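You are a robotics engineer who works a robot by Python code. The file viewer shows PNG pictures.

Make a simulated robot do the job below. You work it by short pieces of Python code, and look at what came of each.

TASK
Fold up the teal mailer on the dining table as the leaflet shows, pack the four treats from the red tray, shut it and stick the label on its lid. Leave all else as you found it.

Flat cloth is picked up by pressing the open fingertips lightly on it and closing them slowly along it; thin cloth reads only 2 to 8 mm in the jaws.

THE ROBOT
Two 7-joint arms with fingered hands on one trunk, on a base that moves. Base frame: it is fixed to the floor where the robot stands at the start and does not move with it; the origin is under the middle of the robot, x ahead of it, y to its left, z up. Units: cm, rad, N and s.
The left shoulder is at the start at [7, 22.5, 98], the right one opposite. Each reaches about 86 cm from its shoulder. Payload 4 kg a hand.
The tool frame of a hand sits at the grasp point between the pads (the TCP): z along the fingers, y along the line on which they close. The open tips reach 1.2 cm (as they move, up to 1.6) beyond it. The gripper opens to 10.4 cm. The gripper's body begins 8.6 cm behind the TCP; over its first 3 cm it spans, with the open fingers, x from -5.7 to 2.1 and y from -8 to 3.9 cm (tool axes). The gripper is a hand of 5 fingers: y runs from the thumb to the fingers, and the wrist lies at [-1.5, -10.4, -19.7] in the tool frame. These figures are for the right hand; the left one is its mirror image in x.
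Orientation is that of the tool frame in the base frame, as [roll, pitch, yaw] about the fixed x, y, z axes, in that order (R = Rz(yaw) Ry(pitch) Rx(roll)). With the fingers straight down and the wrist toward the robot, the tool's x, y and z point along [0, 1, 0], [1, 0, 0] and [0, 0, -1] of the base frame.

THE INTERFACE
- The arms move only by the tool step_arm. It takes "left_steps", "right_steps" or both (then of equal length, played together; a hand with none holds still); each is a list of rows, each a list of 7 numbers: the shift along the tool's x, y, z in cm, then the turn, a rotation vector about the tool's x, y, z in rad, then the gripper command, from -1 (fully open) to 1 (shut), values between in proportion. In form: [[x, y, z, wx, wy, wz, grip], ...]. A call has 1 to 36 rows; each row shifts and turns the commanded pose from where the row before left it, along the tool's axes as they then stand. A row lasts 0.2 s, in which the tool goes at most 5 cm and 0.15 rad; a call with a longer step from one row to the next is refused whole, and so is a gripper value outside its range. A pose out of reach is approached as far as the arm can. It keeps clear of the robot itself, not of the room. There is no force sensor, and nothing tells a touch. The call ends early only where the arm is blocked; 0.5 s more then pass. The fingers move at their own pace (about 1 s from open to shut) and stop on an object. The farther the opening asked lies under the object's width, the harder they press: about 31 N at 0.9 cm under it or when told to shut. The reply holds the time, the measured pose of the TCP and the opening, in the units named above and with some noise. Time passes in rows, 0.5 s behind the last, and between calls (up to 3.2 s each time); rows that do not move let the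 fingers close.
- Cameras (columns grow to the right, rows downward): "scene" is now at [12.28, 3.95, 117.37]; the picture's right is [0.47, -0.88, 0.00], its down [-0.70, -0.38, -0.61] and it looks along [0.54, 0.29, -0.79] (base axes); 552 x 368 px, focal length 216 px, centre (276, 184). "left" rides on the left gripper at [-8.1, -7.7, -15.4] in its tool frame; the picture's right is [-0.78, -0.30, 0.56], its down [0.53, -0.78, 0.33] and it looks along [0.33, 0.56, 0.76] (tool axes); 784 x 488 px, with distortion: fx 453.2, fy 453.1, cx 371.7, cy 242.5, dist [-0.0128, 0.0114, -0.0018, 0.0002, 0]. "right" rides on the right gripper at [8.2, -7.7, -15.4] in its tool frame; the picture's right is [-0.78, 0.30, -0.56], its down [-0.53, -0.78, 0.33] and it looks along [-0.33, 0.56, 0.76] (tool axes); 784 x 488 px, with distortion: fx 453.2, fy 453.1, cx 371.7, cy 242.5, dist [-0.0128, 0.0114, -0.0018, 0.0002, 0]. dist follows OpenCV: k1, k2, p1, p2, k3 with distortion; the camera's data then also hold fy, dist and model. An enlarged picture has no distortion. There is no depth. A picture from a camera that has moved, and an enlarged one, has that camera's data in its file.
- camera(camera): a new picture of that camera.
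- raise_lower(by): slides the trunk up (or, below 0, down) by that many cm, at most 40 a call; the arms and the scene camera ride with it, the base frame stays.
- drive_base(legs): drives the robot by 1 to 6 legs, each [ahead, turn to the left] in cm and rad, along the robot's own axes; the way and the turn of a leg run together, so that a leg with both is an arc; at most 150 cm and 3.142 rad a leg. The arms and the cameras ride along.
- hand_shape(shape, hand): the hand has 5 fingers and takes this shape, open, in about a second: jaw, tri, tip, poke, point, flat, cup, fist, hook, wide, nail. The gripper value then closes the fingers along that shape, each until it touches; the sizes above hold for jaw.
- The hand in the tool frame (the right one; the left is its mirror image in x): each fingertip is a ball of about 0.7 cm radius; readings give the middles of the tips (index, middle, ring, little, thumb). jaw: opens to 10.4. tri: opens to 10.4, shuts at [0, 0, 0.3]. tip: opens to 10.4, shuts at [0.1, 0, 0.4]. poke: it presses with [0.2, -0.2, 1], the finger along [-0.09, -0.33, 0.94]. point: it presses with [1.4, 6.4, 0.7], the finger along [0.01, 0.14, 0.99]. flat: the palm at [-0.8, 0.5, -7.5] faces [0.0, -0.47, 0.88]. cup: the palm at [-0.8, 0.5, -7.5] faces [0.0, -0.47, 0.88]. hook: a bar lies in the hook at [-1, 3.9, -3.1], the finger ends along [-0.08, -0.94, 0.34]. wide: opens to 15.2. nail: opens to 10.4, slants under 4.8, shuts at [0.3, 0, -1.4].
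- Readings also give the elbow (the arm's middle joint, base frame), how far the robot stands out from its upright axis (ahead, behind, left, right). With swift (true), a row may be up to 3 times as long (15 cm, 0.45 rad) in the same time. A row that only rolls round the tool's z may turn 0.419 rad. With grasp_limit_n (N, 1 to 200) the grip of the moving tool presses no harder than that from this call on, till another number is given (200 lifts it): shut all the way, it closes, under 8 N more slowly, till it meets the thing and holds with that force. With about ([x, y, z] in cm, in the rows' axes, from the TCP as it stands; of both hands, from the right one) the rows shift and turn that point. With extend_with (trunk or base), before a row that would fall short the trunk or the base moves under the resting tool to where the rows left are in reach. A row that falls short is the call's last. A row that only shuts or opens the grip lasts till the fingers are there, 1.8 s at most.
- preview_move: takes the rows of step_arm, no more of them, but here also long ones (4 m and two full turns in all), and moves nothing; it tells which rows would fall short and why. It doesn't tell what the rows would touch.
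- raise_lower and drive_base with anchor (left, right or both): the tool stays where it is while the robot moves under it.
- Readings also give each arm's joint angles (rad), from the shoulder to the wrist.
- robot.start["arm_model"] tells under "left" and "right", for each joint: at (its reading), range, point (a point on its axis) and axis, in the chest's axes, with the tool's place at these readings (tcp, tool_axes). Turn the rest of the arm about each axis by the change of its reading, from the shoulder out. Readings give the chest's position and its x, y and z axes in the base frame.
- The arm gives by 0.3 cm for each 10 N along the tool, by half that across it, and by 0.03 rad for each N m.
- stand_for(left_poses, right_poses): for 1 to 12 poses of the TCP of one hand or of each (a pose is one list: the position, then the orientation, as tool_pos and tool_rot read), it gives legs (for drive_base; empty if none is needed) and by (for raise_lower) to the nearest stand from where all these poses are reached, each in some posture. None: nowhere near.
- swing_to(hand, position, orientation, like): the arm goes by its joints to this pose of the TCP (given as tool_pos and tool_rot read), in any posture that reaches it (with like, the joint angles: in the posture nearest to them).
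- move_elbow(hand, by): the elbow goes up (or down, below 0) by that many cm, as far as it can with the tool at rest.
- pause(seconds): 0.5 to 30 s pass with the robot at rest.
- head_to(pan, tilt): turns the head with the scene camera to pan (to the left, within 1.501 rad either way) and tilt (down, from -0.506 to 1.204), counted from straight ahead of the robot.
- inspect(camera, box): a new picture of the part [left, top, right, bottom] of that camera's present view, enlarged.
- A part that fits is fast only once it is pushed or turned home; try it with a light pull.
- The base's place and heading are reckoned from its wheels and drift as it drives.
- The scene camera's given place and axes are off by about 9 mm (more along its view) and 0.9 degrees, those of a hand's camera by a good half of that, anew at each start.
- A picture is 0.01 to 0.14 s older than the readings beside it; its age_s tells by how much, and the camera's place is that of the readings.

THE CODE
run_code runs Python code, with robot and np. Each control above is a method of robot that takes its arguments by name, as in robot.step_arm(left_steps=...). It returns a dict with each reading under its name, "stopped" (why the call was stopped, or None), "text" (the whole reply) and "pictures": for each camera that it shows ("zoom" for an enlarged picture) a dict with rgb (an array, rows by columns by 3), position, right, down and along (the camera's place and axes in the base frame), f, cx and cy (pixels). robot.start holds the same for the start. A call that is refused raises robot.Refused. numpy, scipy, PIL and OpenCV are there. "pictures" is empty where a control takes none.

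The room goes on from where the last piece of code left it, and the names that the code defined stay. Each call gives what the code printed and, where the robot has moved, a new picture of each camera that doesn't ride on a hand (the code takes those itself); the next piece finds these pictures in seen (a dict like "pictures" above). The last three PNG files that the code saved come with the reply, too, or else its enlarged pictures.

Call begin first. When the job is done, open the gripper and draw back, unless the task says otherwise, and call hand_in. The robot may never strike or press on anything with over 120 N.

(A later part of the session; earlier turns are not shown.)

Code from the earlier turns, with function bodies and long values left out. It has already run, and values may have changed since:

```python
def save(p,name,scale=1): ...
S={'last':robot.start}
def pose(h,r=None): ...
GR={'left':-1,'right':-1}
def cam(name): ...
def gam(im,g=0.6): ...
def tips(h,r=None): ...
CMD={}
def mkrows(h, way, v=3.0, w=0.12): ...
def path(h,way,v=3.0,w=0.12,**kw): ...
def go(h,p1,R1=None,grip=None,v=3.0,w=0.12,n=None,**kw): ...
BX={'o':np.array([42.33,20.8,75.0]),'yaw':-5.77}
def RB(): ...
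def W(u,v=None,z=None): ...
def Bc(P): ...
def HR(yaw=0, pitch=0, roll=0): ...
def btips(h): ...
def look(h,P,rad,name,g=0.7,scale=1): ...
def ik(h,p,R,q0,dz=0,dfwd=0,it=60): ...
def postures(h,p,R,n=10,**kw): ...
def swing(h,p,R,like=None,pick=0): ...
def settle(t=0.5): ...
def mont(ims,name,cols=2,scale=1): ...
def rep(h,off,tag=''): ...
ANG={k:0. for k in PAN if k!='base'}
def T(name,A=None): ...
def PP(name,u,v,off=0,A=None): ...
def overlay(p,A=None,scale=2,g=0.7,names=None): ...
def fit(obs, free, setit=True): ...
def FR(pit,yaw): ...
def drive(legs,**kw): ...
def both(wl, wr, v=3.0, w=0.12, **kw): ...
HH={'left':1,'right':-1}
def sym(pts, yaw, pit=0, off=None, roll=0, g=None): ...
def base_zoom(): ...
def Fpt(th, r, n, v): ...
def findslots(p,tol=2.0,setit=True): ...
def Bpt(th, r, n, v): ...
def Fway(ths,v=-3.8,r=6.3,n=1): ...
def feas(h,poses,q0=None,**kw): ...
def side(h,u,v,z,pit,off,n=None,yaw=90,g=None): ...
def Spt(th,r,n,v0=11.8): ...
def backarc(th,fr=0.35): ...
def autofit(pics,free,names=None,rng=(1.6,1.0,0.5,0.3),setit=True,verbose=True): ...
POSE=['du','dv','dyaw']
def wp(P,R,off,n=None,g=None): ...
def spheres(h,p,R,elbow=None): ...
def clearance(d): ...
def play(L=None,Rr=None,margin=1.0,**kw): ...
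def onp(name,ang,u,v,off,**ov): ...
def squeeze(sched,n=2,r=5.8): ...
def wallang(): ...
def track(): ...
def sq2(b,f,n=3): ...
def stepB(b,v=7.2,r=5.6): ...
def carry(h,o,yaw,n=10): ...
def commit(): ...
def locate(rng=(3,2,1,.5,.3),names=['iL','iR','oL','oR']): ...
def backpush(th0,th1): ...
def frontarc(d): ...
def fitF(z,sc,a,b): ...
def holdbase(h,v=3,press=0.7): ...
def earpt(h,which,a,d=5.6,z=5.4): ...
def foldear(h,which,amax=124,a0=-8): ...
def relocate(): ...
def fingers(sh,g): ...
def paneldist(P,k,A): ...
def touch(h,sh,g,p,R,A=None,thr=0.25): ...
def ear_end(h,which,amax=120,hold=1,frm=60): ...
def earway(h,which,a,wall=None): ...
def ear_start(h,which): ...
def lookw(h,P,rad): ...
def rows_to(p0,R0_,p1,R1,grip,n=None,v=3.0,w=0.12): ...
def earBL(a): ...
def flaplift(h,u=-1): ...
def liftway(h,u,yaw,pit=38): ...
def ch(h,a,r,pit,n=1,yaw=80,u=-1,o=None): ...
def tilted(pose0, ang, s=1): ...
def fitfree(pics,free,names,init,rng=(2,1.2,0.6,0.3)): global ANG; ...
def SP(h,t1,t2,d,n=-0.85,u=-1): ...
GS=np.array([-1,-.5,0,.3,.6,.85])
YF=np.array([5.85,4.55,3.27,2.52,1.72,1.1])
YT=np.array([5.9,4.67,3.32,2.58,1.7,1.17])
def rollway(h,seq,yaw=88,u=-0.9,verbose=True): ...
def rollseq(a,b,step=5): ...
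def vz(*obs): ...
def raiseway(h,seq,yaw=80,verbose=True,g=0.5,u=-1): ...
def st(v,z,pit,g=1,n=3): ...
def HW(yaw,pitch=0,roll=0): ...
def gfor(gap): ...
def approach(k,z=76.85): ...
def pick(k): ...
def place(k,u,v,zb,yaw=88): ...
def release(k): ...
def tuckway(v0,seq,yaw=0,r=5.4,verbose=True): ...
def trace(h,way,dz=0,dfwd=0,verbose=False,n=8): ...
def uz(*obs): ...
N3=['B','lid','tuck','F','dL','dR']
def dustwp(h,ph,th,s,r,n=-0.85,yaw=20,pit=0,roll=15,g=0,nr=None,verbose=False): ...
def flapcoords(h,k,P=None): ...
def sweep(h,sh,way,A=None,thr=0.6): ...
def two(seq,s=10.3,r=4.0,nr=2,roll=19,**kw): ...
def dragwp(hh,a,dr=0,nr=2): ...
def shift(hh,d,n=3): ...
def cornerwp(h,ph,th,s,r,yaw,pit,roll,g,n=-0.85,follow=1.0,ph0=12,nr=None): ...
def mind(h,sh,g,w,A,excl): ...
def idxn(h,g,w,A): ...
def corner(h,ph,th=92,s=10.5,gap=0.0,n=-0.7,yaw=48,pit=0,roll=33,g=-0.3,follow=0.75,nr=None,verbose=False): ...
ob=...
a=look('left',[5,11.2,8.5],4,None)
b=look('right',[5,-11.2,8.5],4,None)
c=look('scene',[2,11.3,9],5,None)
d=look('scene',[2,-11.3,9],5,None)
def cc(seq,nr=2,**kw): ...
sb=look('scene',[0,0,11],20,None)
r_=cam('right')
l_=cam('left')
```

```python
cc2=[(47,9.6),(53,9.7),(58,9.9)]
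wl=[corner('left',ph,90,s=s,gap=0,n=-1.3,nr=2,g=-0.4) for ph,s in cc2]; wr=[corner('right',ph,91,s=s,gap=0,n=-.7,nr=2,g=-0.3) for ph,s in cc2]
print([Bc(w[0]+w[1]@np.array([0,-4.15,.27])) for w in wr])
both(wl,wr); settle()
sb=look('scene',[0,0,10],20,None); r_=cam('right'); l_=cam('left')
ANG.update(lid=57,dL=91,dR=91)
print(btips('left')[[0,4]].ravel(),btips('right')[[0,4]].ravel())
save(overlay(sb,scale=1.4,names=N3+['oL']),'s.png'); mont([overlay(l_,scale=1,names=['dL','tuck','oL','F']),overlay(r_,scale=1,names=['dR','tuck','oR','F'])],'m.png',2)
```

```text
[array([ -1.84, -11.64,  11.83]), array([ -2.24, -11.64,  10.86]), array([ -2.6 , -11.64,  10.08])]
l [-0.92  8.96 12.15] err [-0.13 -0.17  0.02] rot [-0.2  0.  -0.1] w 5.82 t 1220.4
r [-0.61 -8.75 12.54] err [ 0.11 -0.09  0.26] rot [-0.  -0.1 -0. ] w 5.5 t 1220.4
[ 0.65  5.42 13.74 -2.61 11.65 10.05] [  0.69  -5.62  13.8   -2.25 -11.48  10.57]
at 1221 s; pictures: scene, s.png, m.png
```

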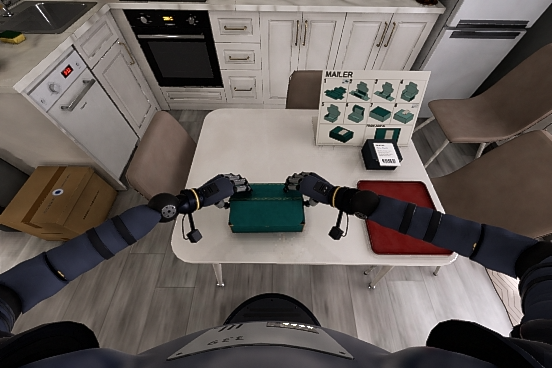

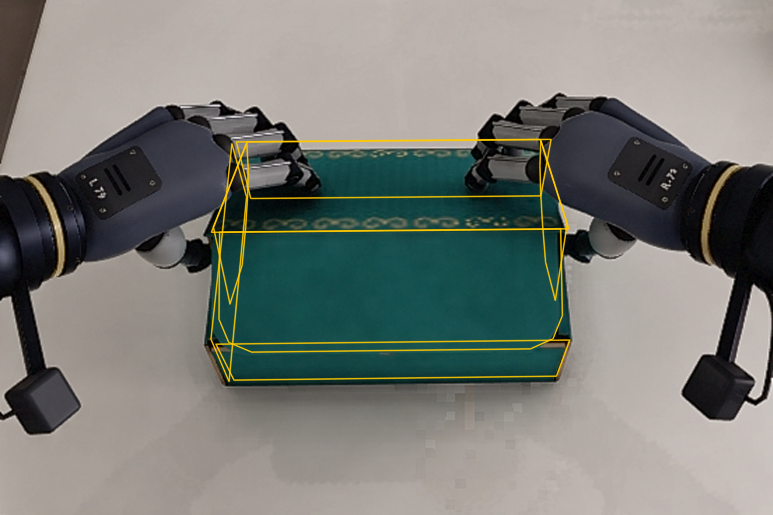

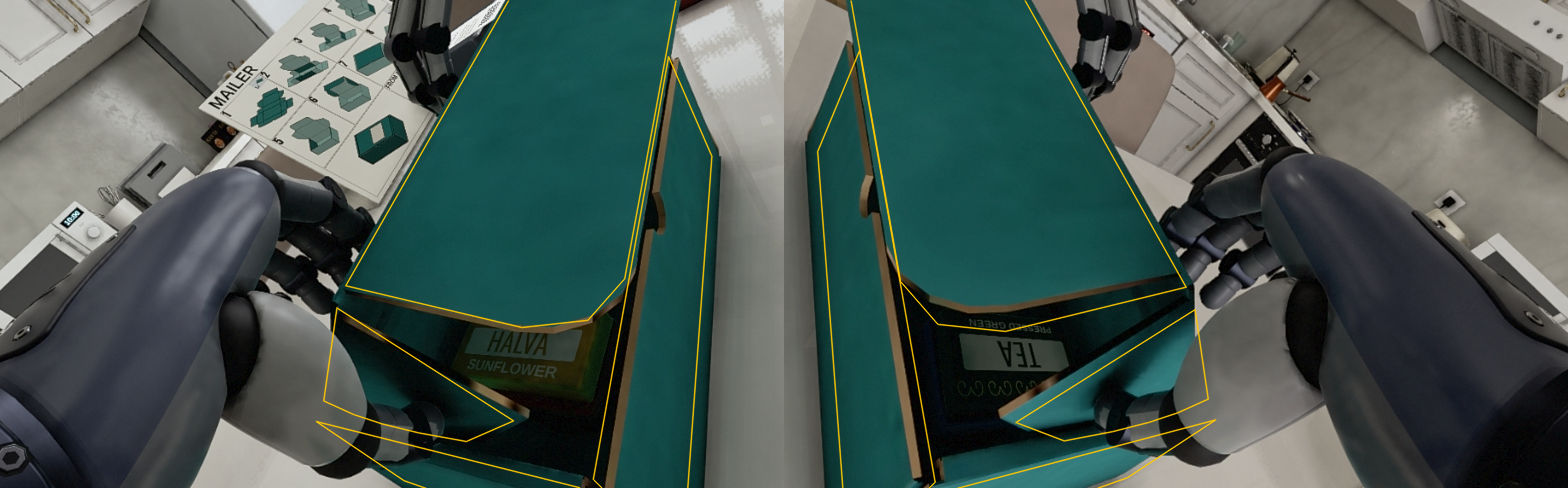

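```python
BX['o']=W(-0.4,0.1,0)
ws={}
for hh in('left','right'):
    p,R=CMD[hh]; I=tips(hh)[0]; g=-0.8; off=np.array([-HH[hh]*0.6,np.interp(g,GS,YF),0.35]); nrm=RB()@np.array([np.cos(np.radians(55)),0,np.sin(np.radians(55))])*1.0
    nrm=RB()@np.array([0.57,0,0.82])
    ws[hh]=[(I-R@off+0.3*nrm,R,g,3),(I-R@off+3.0*nrm,R,g,4)]
both(ws['left'],ws['right'],quiet=True); settle(1)
sb=look('scene',[0,0,10],20,None); r_=cam('right'); l_=cam('left')
ANG.update(lid=52,dL=89,dR=89)
print(btips('left')[[0,4]].ravel(),btips('right')[[0,4]].ravel())
save(overlay(sb,scale=1.4,names=N3+['oL']),'s.png'); mont([overlay(l_,scale=1,names=['dL','tuck','oL','F']),overlay(r_,scale=1,names=['dR','tuck','oR','F'])],'m.png',2)
```

```text
[ 2.56  5.16 16.09 -2.11 13.69 11.07] [  2.73  -6.1   16.1   -1.73 -14.26  11.43]
at 1224 s; pictures: scene, s.png, m.png
```

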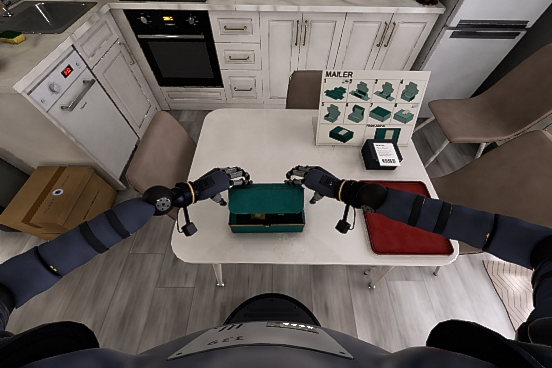

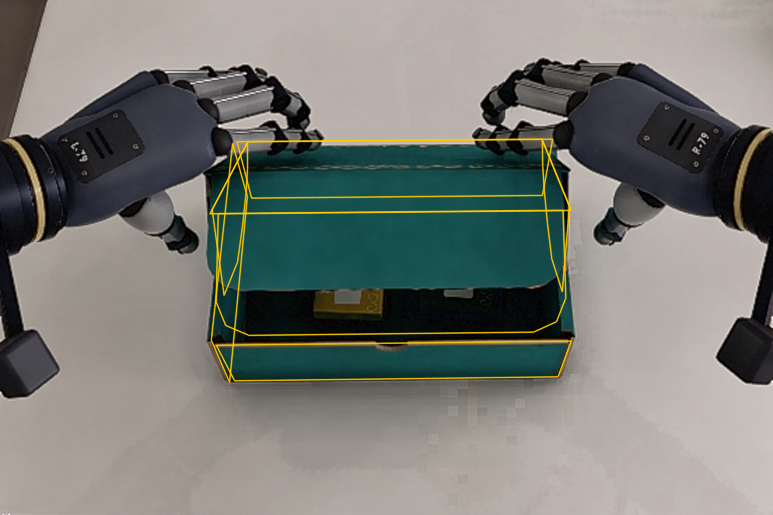

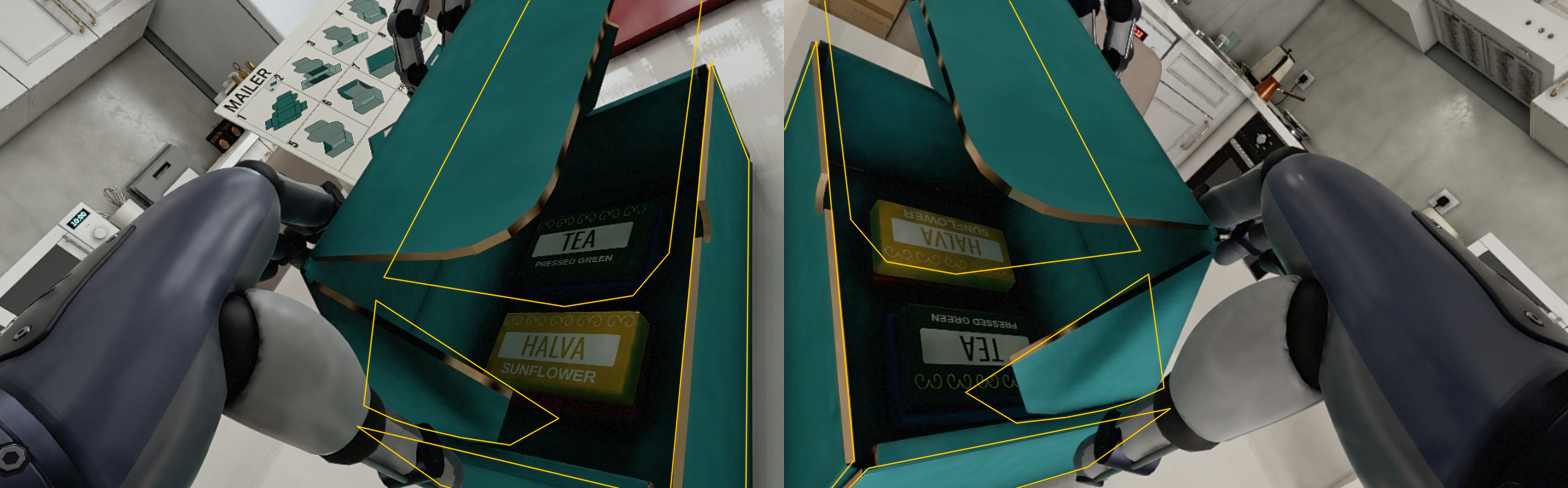

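```python
ANG.update(lid=41,dL=88,dR=88,tuck=63)
ob=[(sb,1.4,'oL',-7.75,12.15,228,380),(sb,1.4,'oL',-7.75,19.95,208,341),(sb,1.4,'oR',-7.75,-12.15,563,378),(sb,1.4,'oR',-7.75,-19.95,575,338),(sb,1.4,'lid',30.7,11,205,172),(sb,1.4,'lid',30.7,-11,570,168),
(l_,1,'dL',27.6,17.9,511,397),(r_,1,'dR',27.6,-17.9,1010-784,362),(l_,1,'oR',-7.75,-19.95,706,64),(r_,1,'oL',-7.75,19.95,818-784,42),(l_,1,'lid',30.7,11,303,266),(r_,1,'lid',30.7,-11,1218-784,240),
(l_,1,'tuck',36,10.5,478,254),(r_,1,'tuck',36,-10.5,1040-784,212)]
fit(ob,POSE+['lid','dL','dR','tuck']); commit(); print(BX)
def apexwp(ph,tt,a=5.3,b=5.2,n1=0.85,n2=0.85,v0=-1.5,nr=None,verbose=False,sh='jaw'):
    A=dict(ANG,lid=ph,tuck=tt); F_=PP('lid',30.7-a,v0,-n1,A); T_=PP('tuck',30.7+b,v0,-n2,A); d=F_-T_; D=np.linalg.norm(d)
    g=float(np.interp(-D,-(YF+YT),GS)); pit=np.degrees(np.arctan2(d[2],d[0])+np.arctan2(0.1,D)); R=HR(0,pit)
    w=wp(T_,R,np.array([0,-np.interp(g,GS,YT),0.27]),nr,g)
    if verbose: print(ph,tt,'D %.1f g %.2f pit %.0f'%(D,g,pit),'tip',PP('tuck',38,0,0,A)[[0,2]],touch('right',sh,g,w[0],w[1],A,thr=0.5))
    return w
ww=[apexwp(ph,tt,verbose=True) for ph,tt in [(41,63),(48,75),(54,90),(58,103),(63,103),(68,101)]]
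feas('right',[w[:2] for w in ww])
```

```text
{'du': -0.2, 'dv': 0.1, 'dyaw': -0.0, 'lid': 43.1, 'dL': 86.2, 'dR': 87.1, 'tuck': 64.2} res 8.9
{'o': array([41.36, 22.76, 75.  ]), 'yaw': np.float64(-3.663172203511422)}
41 63 D 9.8 g -0.62 pit -19 tip [-8.71 18.09] ['lid:itip 0.0', 'lid:mtip 0.0', 'lid:rtip 0.4', 'tuck:ttip 0.0']
48 75 D 9.4 g -0.53 pit -6 tip [-9.15 14.61] ['lid:itip 0.0', 'lid:mtip 0.0', 'lid:rtip 0.4', 'tuck:ttip 0.0']
54 90 D 8.6 g -0.39 pit 8 tip [-8.39 11.44] ['lid:itip 0.0', 'lid:mtip 0.0', 'lid:rtip 0.3', 'tuck:ttip -0.0']
58 103 D 7.9 g -0.24 pit 18 tip [-7.11  9.54] ['lid:itip 0.0', 'lid:mtip 0.0', 'lid:rtip 0.3', 'tuck:ttip 0.0']
63 103 D 7.9 g -0.24 pit 23 tip [-7.17  8.22] ['lid:itip 0.0', 'lid:mtip 0.0', 'lid:rtip 0.3', 'tuck:ttip 0.0']
68 101 D 8.0 g -0.27 pit 27 tip [-7.38  6.95] ['lid:itip 0.0', 'lid:mtip 0.0', 'lid:rtip 0.3', 'tuck:ttip 0.0']
   r [ 1.1   0.36 -1.46  1.81  0.82 -1.56  1.4 ] err 0.0 margin 0.44 elbow [-12.45 -33.3   39.47]
   r [ 0.92  0.37 -1.44  1.95  0.42 -1.62  1.45] err 0.0 margin 0.39 elbow [-15.51 -33.73  34.79]
   r [ 0.34  0.25 -1.05  2.01 -0.25 -1.56  1.04] err 0.0 margin 0.44 elbow [-28.85 -29.97  23.41]
   r [ 0.05  0.16 -0.89  1.99 -0.61 -1.28  0.91] err 0.0 margin 0.53 elbow [-37.77 -26.86  20.82]
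   r [-0.02  0.16 -0.9   1.96 -0.75 -1.17  0.99] err 0.0 margin 0.56 elbow [-40.02 -27.11  20.73]
   r [-0.05  0.18 -0.92  1.92 -0.88 -1.09  1.09] err 0.0 margin 0.58 elbow [-41.21 -27.65  20.8 ]
at 1224 s; pictures: none, as the robot has not moved
```

```python
w0=apexwp(44,64,n1=0.85,n2=1.5,verbose=True); up=w0[1]@np.array([0,0,-1.])
p,R=CMD['right']
wr=[(p+RB()@np.array([1.5,-2,2]),R),(p+RB()@np.array([1,-7,8]),R),(w0[0]+6*up+RB()@np.array([0,-7,0]),w0[1],w0[2]),(w0[0]+5*up,w0[1]),(w0[0],w0[1],w0[2],5)]
print(sweep('right','jaw',wr,thr=0.4)); rows=mkrows('right',wr); print(len(rows),{k:v for k,v in clearance({'right':rows}).items() if v[0]<8})
path('right',wr); settle()
p,R=CMD['left']
wl=[(p+RB()@np.array([1.5,2,2]),R),(p+RB()@np.array([0,12,5]),R),(W(-1,24,11),HR(-70,35,0))]
print(sweep('left','jaw',wl,thr=0.4)); path('left',wl,quiet=True); settle()
sb=look('scene',[0,0,10],20,None); r_=cam('right'); l_=cam('left')
ANG.update(lid=44)
N4=['F','oL','lid','tuck','dL']
save(overlay(sb,scale=1.4,names=N4),'s.png'); save(overlay(l_,scale=1.5,names=N4),'l.png'); print(btips('right')[[0,1,4]].ravel())
```

```text
44 64 D 10.2 g -0.69 pit -18 tip [-9.18 17.08] ['lid:itip 0.0', 'lid:mtip 0.0', 'lid:rtip 0.4']
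[(23, ['lid:itip -0.1', 'lid:mtip -0.1', 'lid:rtip 0.2'])]
24 {}
r [-2.51 -1.53 17.95] err [ 0.12 -0.03  0.19] rot [ 0.1 -0.4  0.2] w 8.83 t 1229.1
[]
[ 2.11 -0.81 15.94  2.   -2.54 16.1  -7.65 -1.48 19.2 ]
at 1232 s; pictures: scene, s.png, l.png
```

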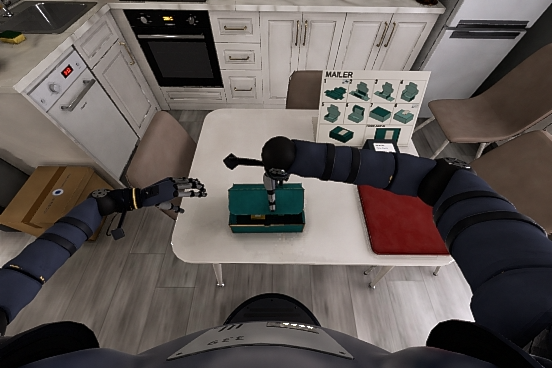

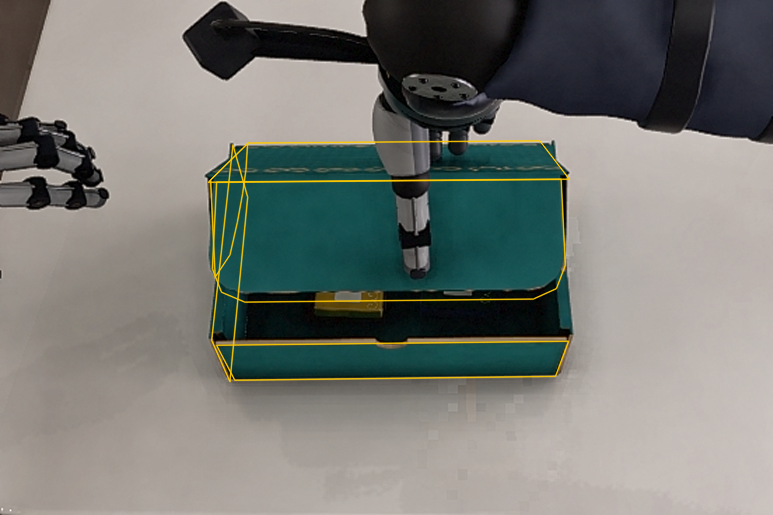

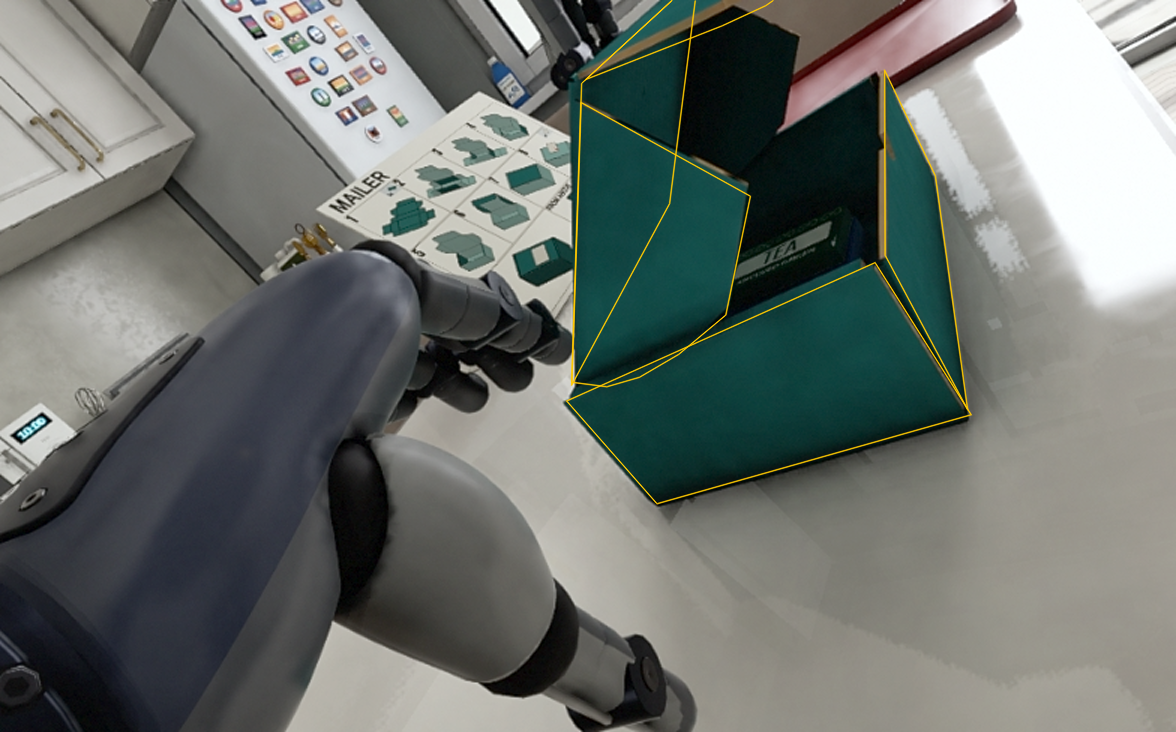

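```python
def sidepic(ph,tt):
    global l_,sb
    l_=cam('left'); ANG.update(lid=ph,tuck=tt); save(overlay(l_,scale=1.5,names=N4),'l.png')
    print(btips('right')[[0,1,4]].ravel(),S['last']['right_gripper_width'])
ww=[apexwp(ph,tt,n1=0.75,nr=2) for ph,tt in [(45,65),(48,75),(52,86)]]
path('right',ww,grasp_limit_n=6); settle(); sidepic(52,86)
```

```text
r [-3.58 -1.51 15.13] err [-0.19 -0.01  0.16] rot [-0.1  0.1  0.3] w 7.34 t 1234.1
[ 0.95 -0.89 15.02  0.85 -2.61 14.97 -7.79 -1.59 14.67] 7.25
at 1235 s; pictures: scene, l.png
```

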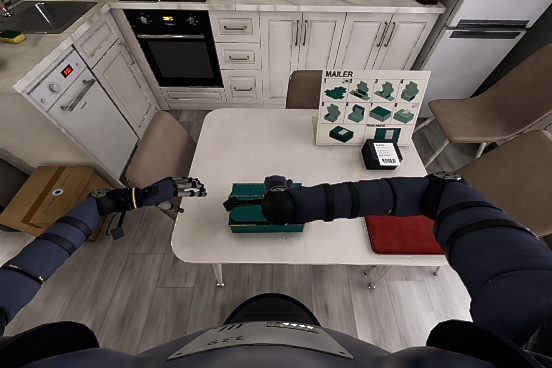

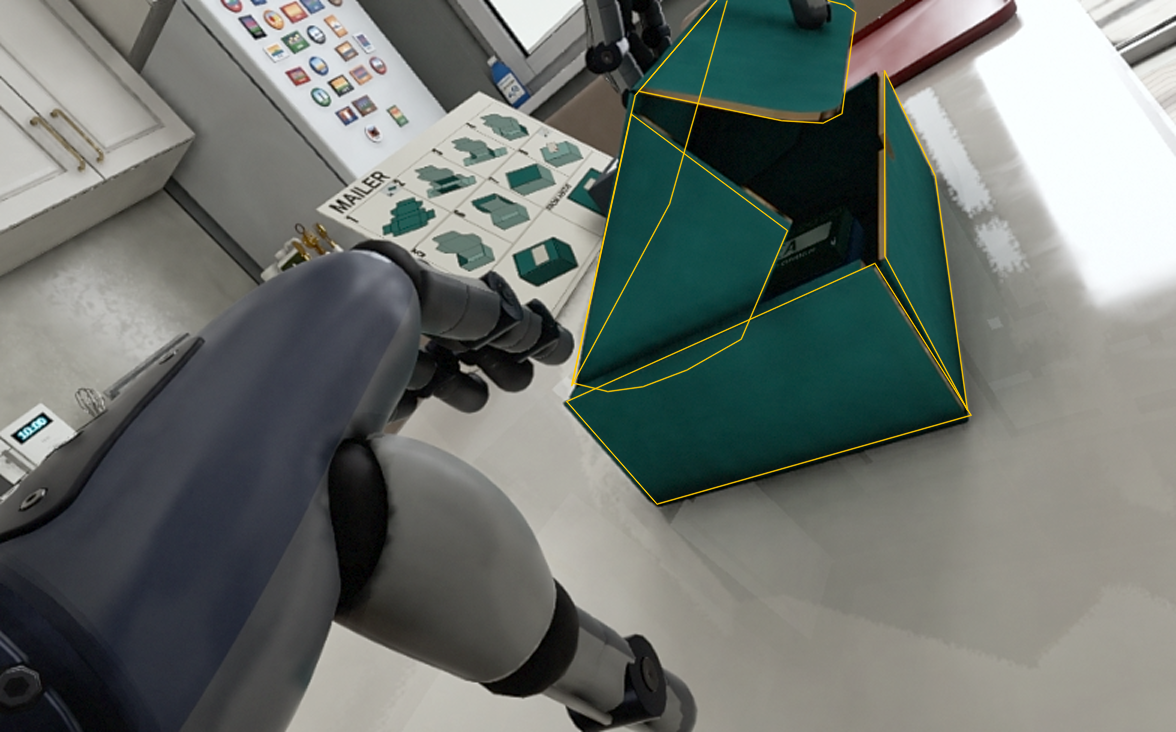

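```python
ww=[apexwp(ph,tt,n1=0.75,nr=2) for ph,tt in [(57,95),(62,102)]]
path('right',ww); settle(); sidepic(62,102)
z=look('left',[-7.6,8,8.2],3.5,None); save(overlay(z,scale=1,names=['F','tuck'],g=0.55),'z.png')
```

```text
r [-3.92 -1.45 12.83] err [-0.05  0.05  0.36] rot [-0.1  0.3  0.4] w 6.24 t 1236.1
[-0.17 -0.84 13.74 -0.27 -2.54 13.73 -7.52 -1.44 11.06] 6.34
at 1237 s; pictures: scene, l.png, z.png
```

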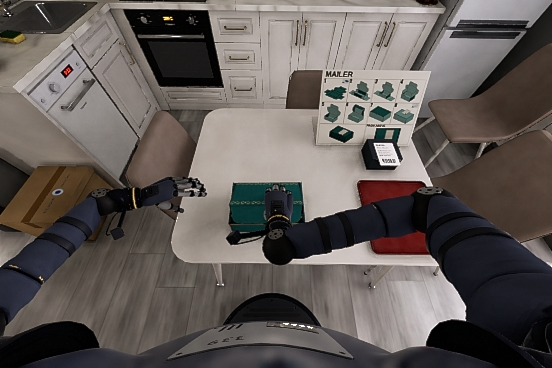

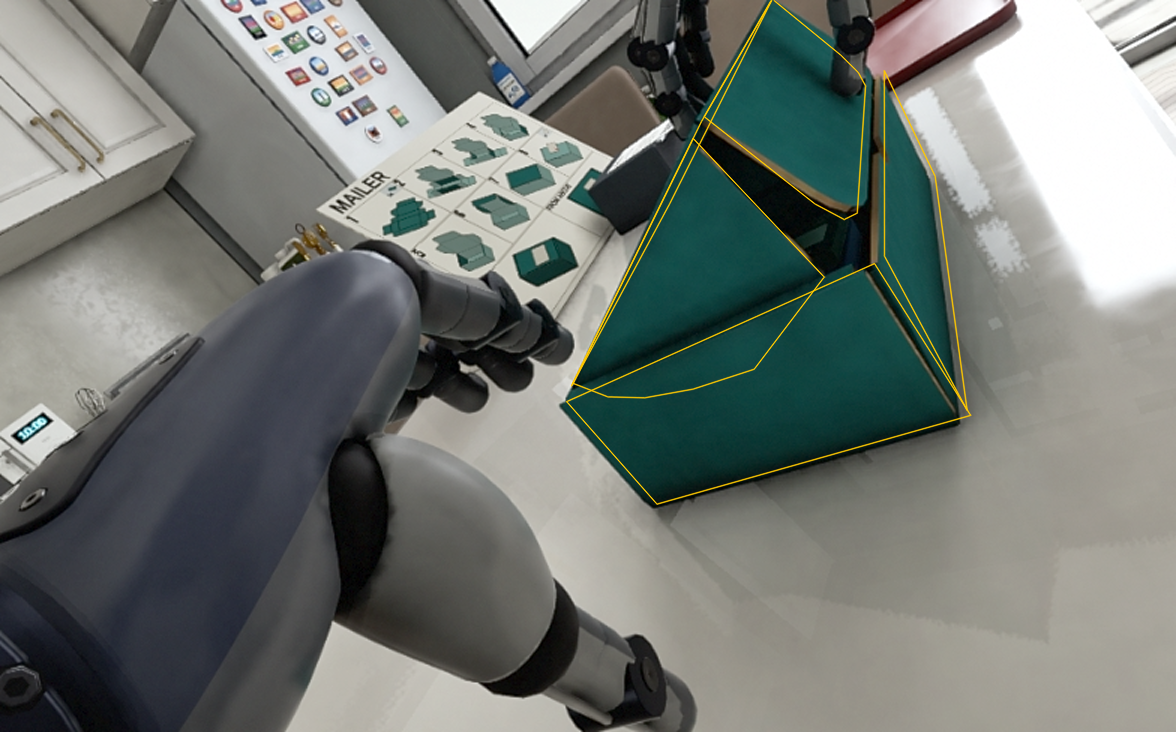

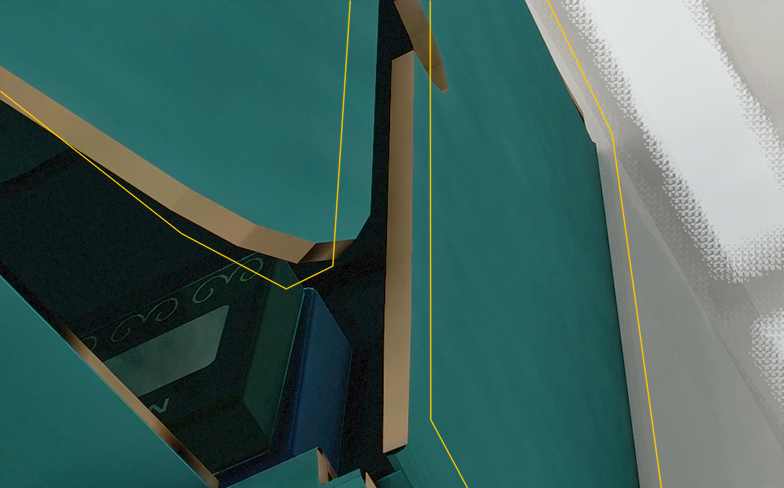

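```python
ob=[(l_,1.5,'oL',-7.75,12.15,958,422),(l_,1.5,'oL',-7.75,19.95,869,270),(l_,1.5,'oL',7.9,19.95,560,405),(l_,1.5,'oL',7.9,12.15,651,505),(z,1,'F',-15.4,11.8,396,448),(l_,1.5,'oR',-7.75,-19.95,877,73),(l_,1.5,'lid',30.7,11,701,115),(z,1,'tuck',38,8.5,362,228),(z,1,'tuck',37.4,9.9,305,252)]
fit(ob,POSE+['lid','tuck'],setit=True); commit(); print(BX,PP('tuck',38,0,0),PP('F',-15.4,0,0.125))
ww=[apexwp(ph,tt,n1=0.7,n2=0.7,nr=2,verbose=True) for ph,tt in [(63,105),(68,104)]]
path('right',ww); settle(); sidepic(67,102)
z=look('left',[-7.6,8,8.2],3.5,None); save(overlay(z,scale=1,names=['F','tuck'],g=0.55),'z.png')
```

```text
{'du': 0.2, 'dv': 0.1, 'dyaw': -0.8, 'lid': 61.8, 'tuck': 95.3} res 8.1
{'o': array([41.53, 22.88, 75.  ]), 'yaw': np.float64(-4.493531507704169)} [-8.09  0.    8.89] [-7.96  0.    7.89]
63 105 D 7.5 g -0.17 pit 24 tip [-6.93  8.16] ['lid:itip -0.1', 'lid:mtip -0.1', 'lid:rtip 0.2', 'tuck:ttip -0.1']
68 104 D 7.6 g -0.19 pit 29 tip [-7.    6.88] ['lid:itip -0.1', 'lid:mtip -0.1', 'lid:rtip 0.2', 'tuck:ttip -0.1']
r [-4.05 -1.6  11.62] err [ 0.07 -0.1   0.48] rot [-0.2  0.  -0.1] w 6.1 t 1237.9
[-0.44 -1.03 13.04 -0.42 -2.86 13.14 -7.21 -1.77  9.5 ] 6.16
at 1238 s; pictures: scene, l.png, z.png
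```

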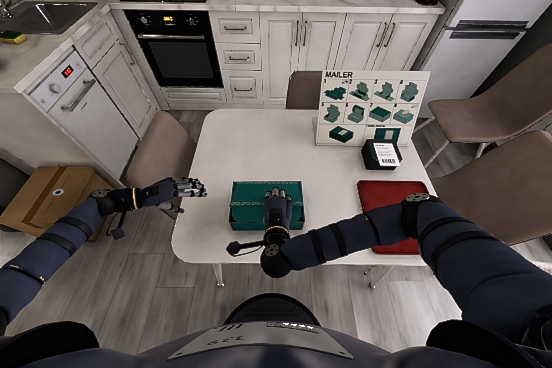

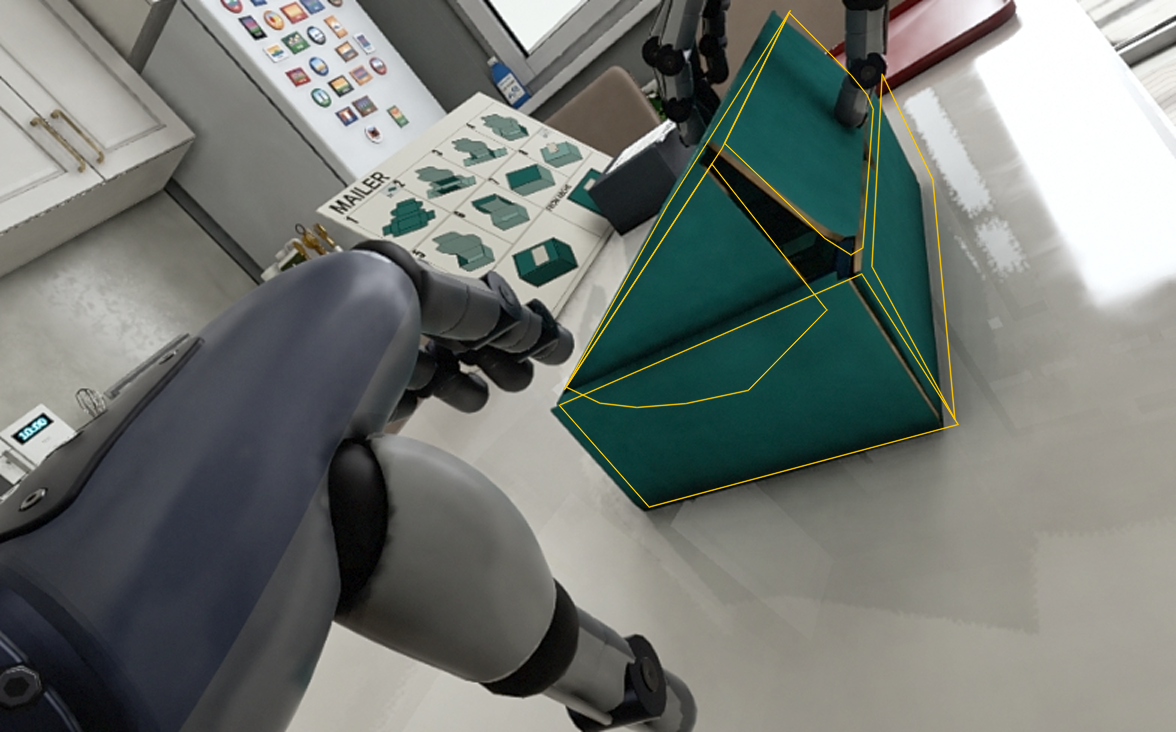

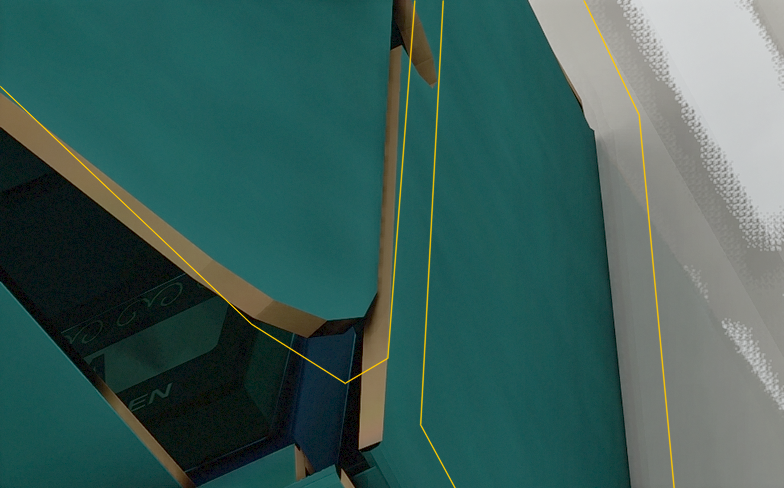

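```python
p,R=CMD['right']; g0=GR['right']; print(g0)
y0=np.interp(g0,GS,YF)
ws=[]
for g in (g0+0.1,g0+0.2):
    ws.append((p+R@np.array([0,y0-np.interp(g,GS,YF),0])+[0,0,0.1],R,g,2))
path('right',ws,grasp_limit_n=12); settle(); sidepic(67,102)
z=look('left',[-7.2,8,8.2],3.5,None); save(gam(z['rgb'],0.55),'z.png')
```

```text
-0.18594502045179884
r [-3.56 -1.46 11.69] err [0.11 0.04 0.21] rot [-0.2 -0.1 -0. ] w 5.59 t 1239.7
[-0.32 -0.84 13.04 -0.3  -2.54 12.98 -6.57 -1.43  9.78] 5.51
at 1240 s; pictures: scene, l.png, z.png
```

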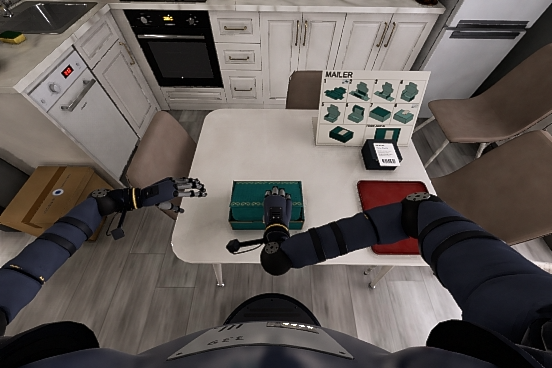

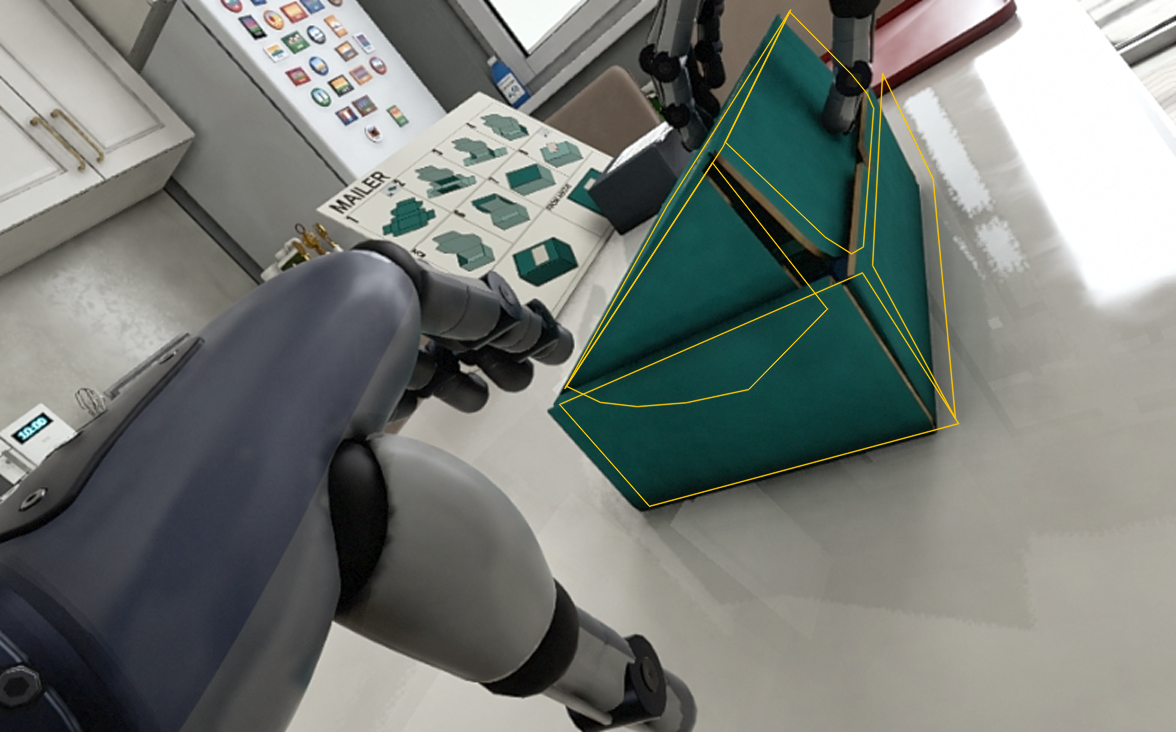

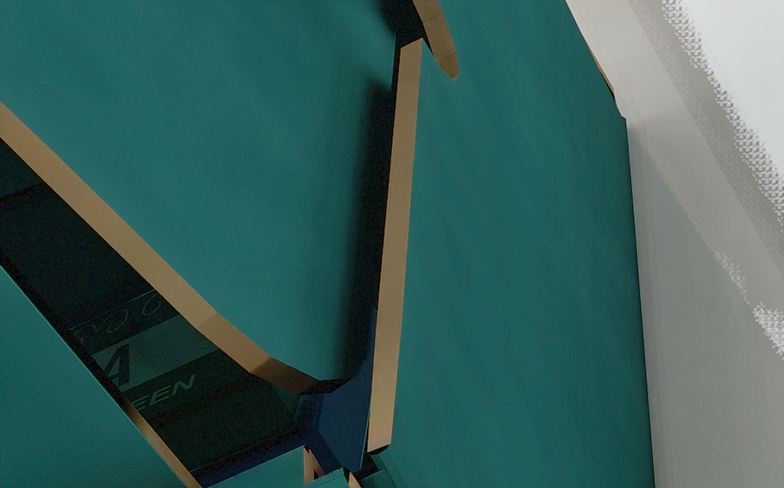

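```python
ob=[(l_,1.5,'oL',-7.75,12.15,935,428),(l_,1.5,'oL',-7.75,19.95,842,281),(l_,1.5,'oL',7.9,19.95,549,411),(l_,1.5,'oL',7.9,12.15,641,510),(z,1,'F',-15.4,11.8,380,450),(l_,1.5,'lid',30.7,11,713,153),(z,1,'tuck',38,8.5,358,372),(z,1,'tuck',37.4,9.9,314,387)]
fit(ob,POSE+['lid','tuck'],setit=True); commit(); print(BX,PP('tuck',38,0,0))
p,R=CMD['right']; g0=GR['right']; fo=lambda g:np.array([-0.25,np.interp(g,GS,YF),0.37])
Fc=Bc(p+R@fo(g0)); print(Fc); c=np.array([7.96,Fc[1],8.05]); d=Fc-c; a0=np.degrees(np.arctan2(-d[0],d[2])); rad=np.linalg.norm(d); print(a0,rad)
def fpos(a): return c+rad*np.array([-np.sin(np.radians(a)),0,np.cos(np.radians(a))])
ws=[wp(fpos(a0+4),HR(0,30),fo(g0),2,g0),wp(fpos(a0+5),HR(0,27),fo(g0-0.25),1,g0-0.25),wp(fpos(a0+6),HR(0,22),fo(g0-0.5),1,g0-0.5),wp(fpos(a0+7),HR(0,15),fo(-0.75),1,-0.75),wp(fpos(a0+9),HR(0,5),fo(-0.9),2,-0.9)]
path('right',ws,grasp_limit_n=25); settle(); sidepic(76,95)
```

```text
{'du': 0.8, 'dv': 0.1, 'dyaw': -0.1, 'lid': 66.7, 'tuck': 101.3} res 7.1
{'o': array([42.3 , 22.93, 75.  ]), 'yaw': np.float64(-4.546766412988649)} [-7.36  0.    7.29]
[-1.41 -1.86 12.71]
63.57714717063575 10.466230147694304
r [-7.5  -1.84 11.18] err [ 0.13 -0.23  0.11] rot [-0.1  0.1 -0.2] w 9.54 t 1242.7
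[ -1.8   -1.27  11.26  -1.78  -2.98  11.29 -13.22  -1.79  10.47] 9.54
at 1243 s; pictures: scene, l.png
```

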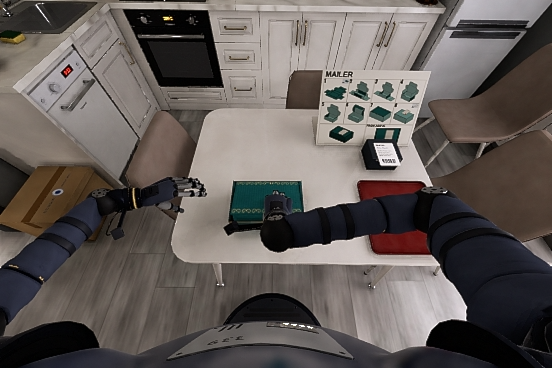

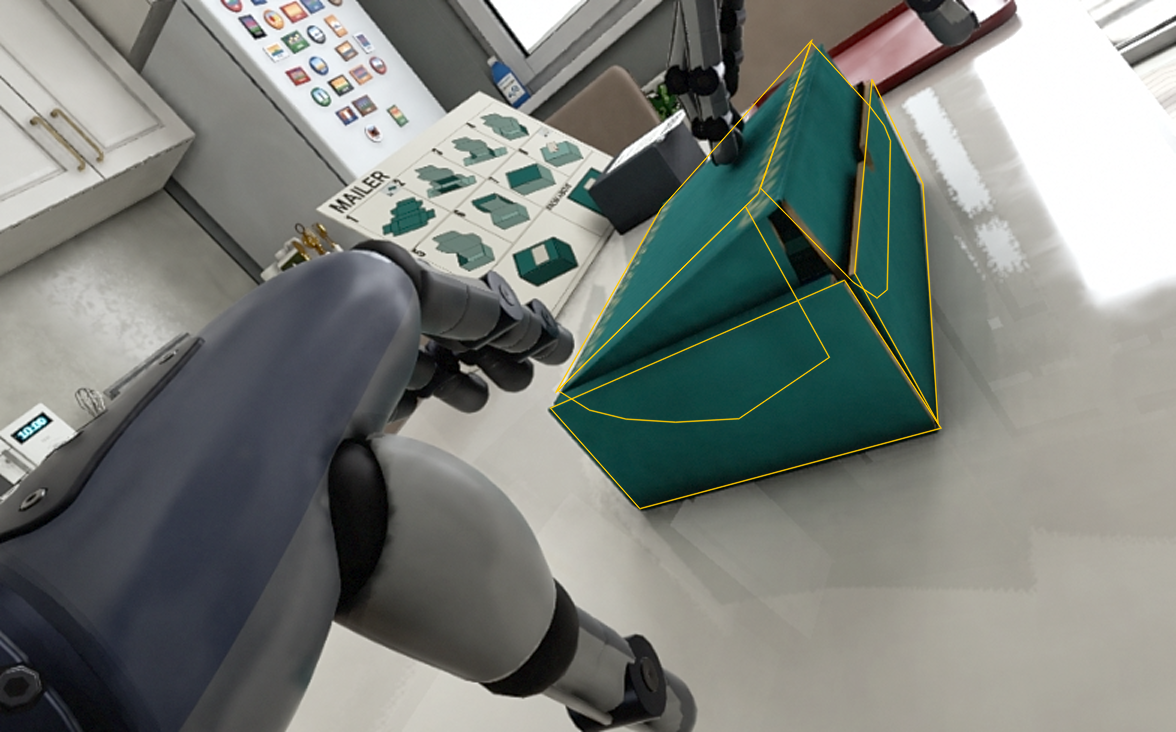

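```python
ws=[wp([-2.3,-1.8,10.0],HR(0,3),fo(-0.9),2,-0.9),wp([-2.45,-1.8,8.75],HR(0,2),fo(-0.9),4,-0.9)]
path('right',ws); settle(1); sidepic(91,87)
z=look('left',[-6,10,8],4,None); save(gam(z['rgb'],0.55),'z.png')
```

```text
r [-7.99 -1.84  9.09] err [ 0.06 -0.29  0.17] rot [-0.2 -0.3  0.3] w 9.54 t 1244.7
[ -2.33  -1.19   9.03  -2.37  -2.91   8.88 -13.77  -1.84   8.63] 9.5
at 1246 s; pictures: scene, l.png, z.png
```

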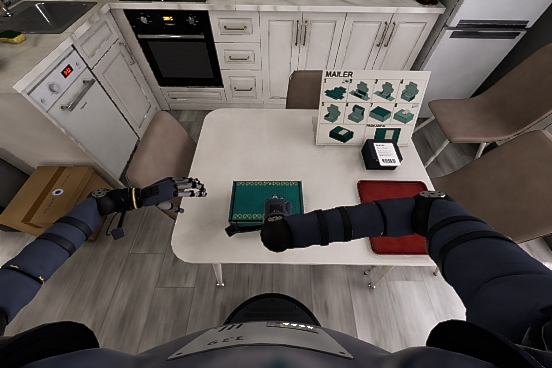

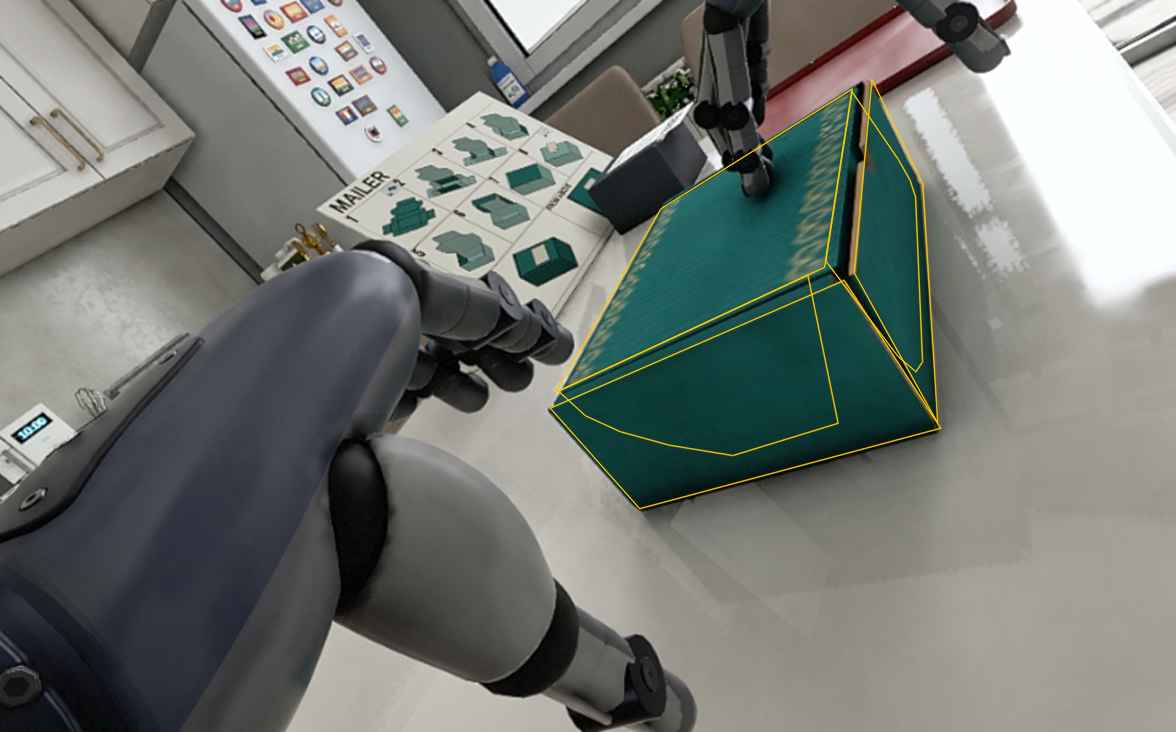

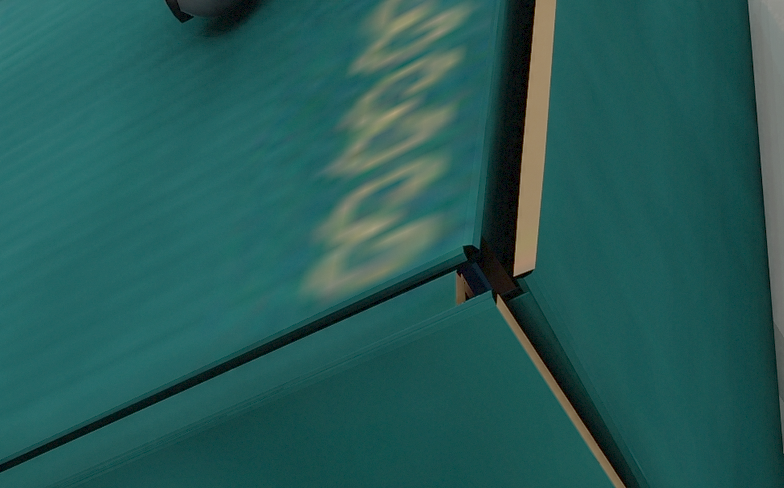

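```python
go('right',*wp([-2.45,-1.8,8.6],HR(0,2),fo(-0.9))[:2],n=2,quiet=True); settle(6); print(btips('right')[0])
z0_=look('left',[-6,10,8],4,None)
go('right',*wp([-2.3,-1.8,10.8],HR(0,2),fo(-0.9))[:2],n=5,quiet=True); settle(2); sidepic(91,87)
z=look('left',[-6,10,8],4,None); mont([gam(z0_['rgb'],0.55),gam(z['rgb'],0.55)],'z.png',2)
```

```text
[-2.24 -1.14  8.76]
[ -2.12  -1.01  11.03  -2.12  -2.63  11.05 -13.57  -1.65  10.67] 9.45
at 1256 s; pictures: scene, l.png, z.png
```

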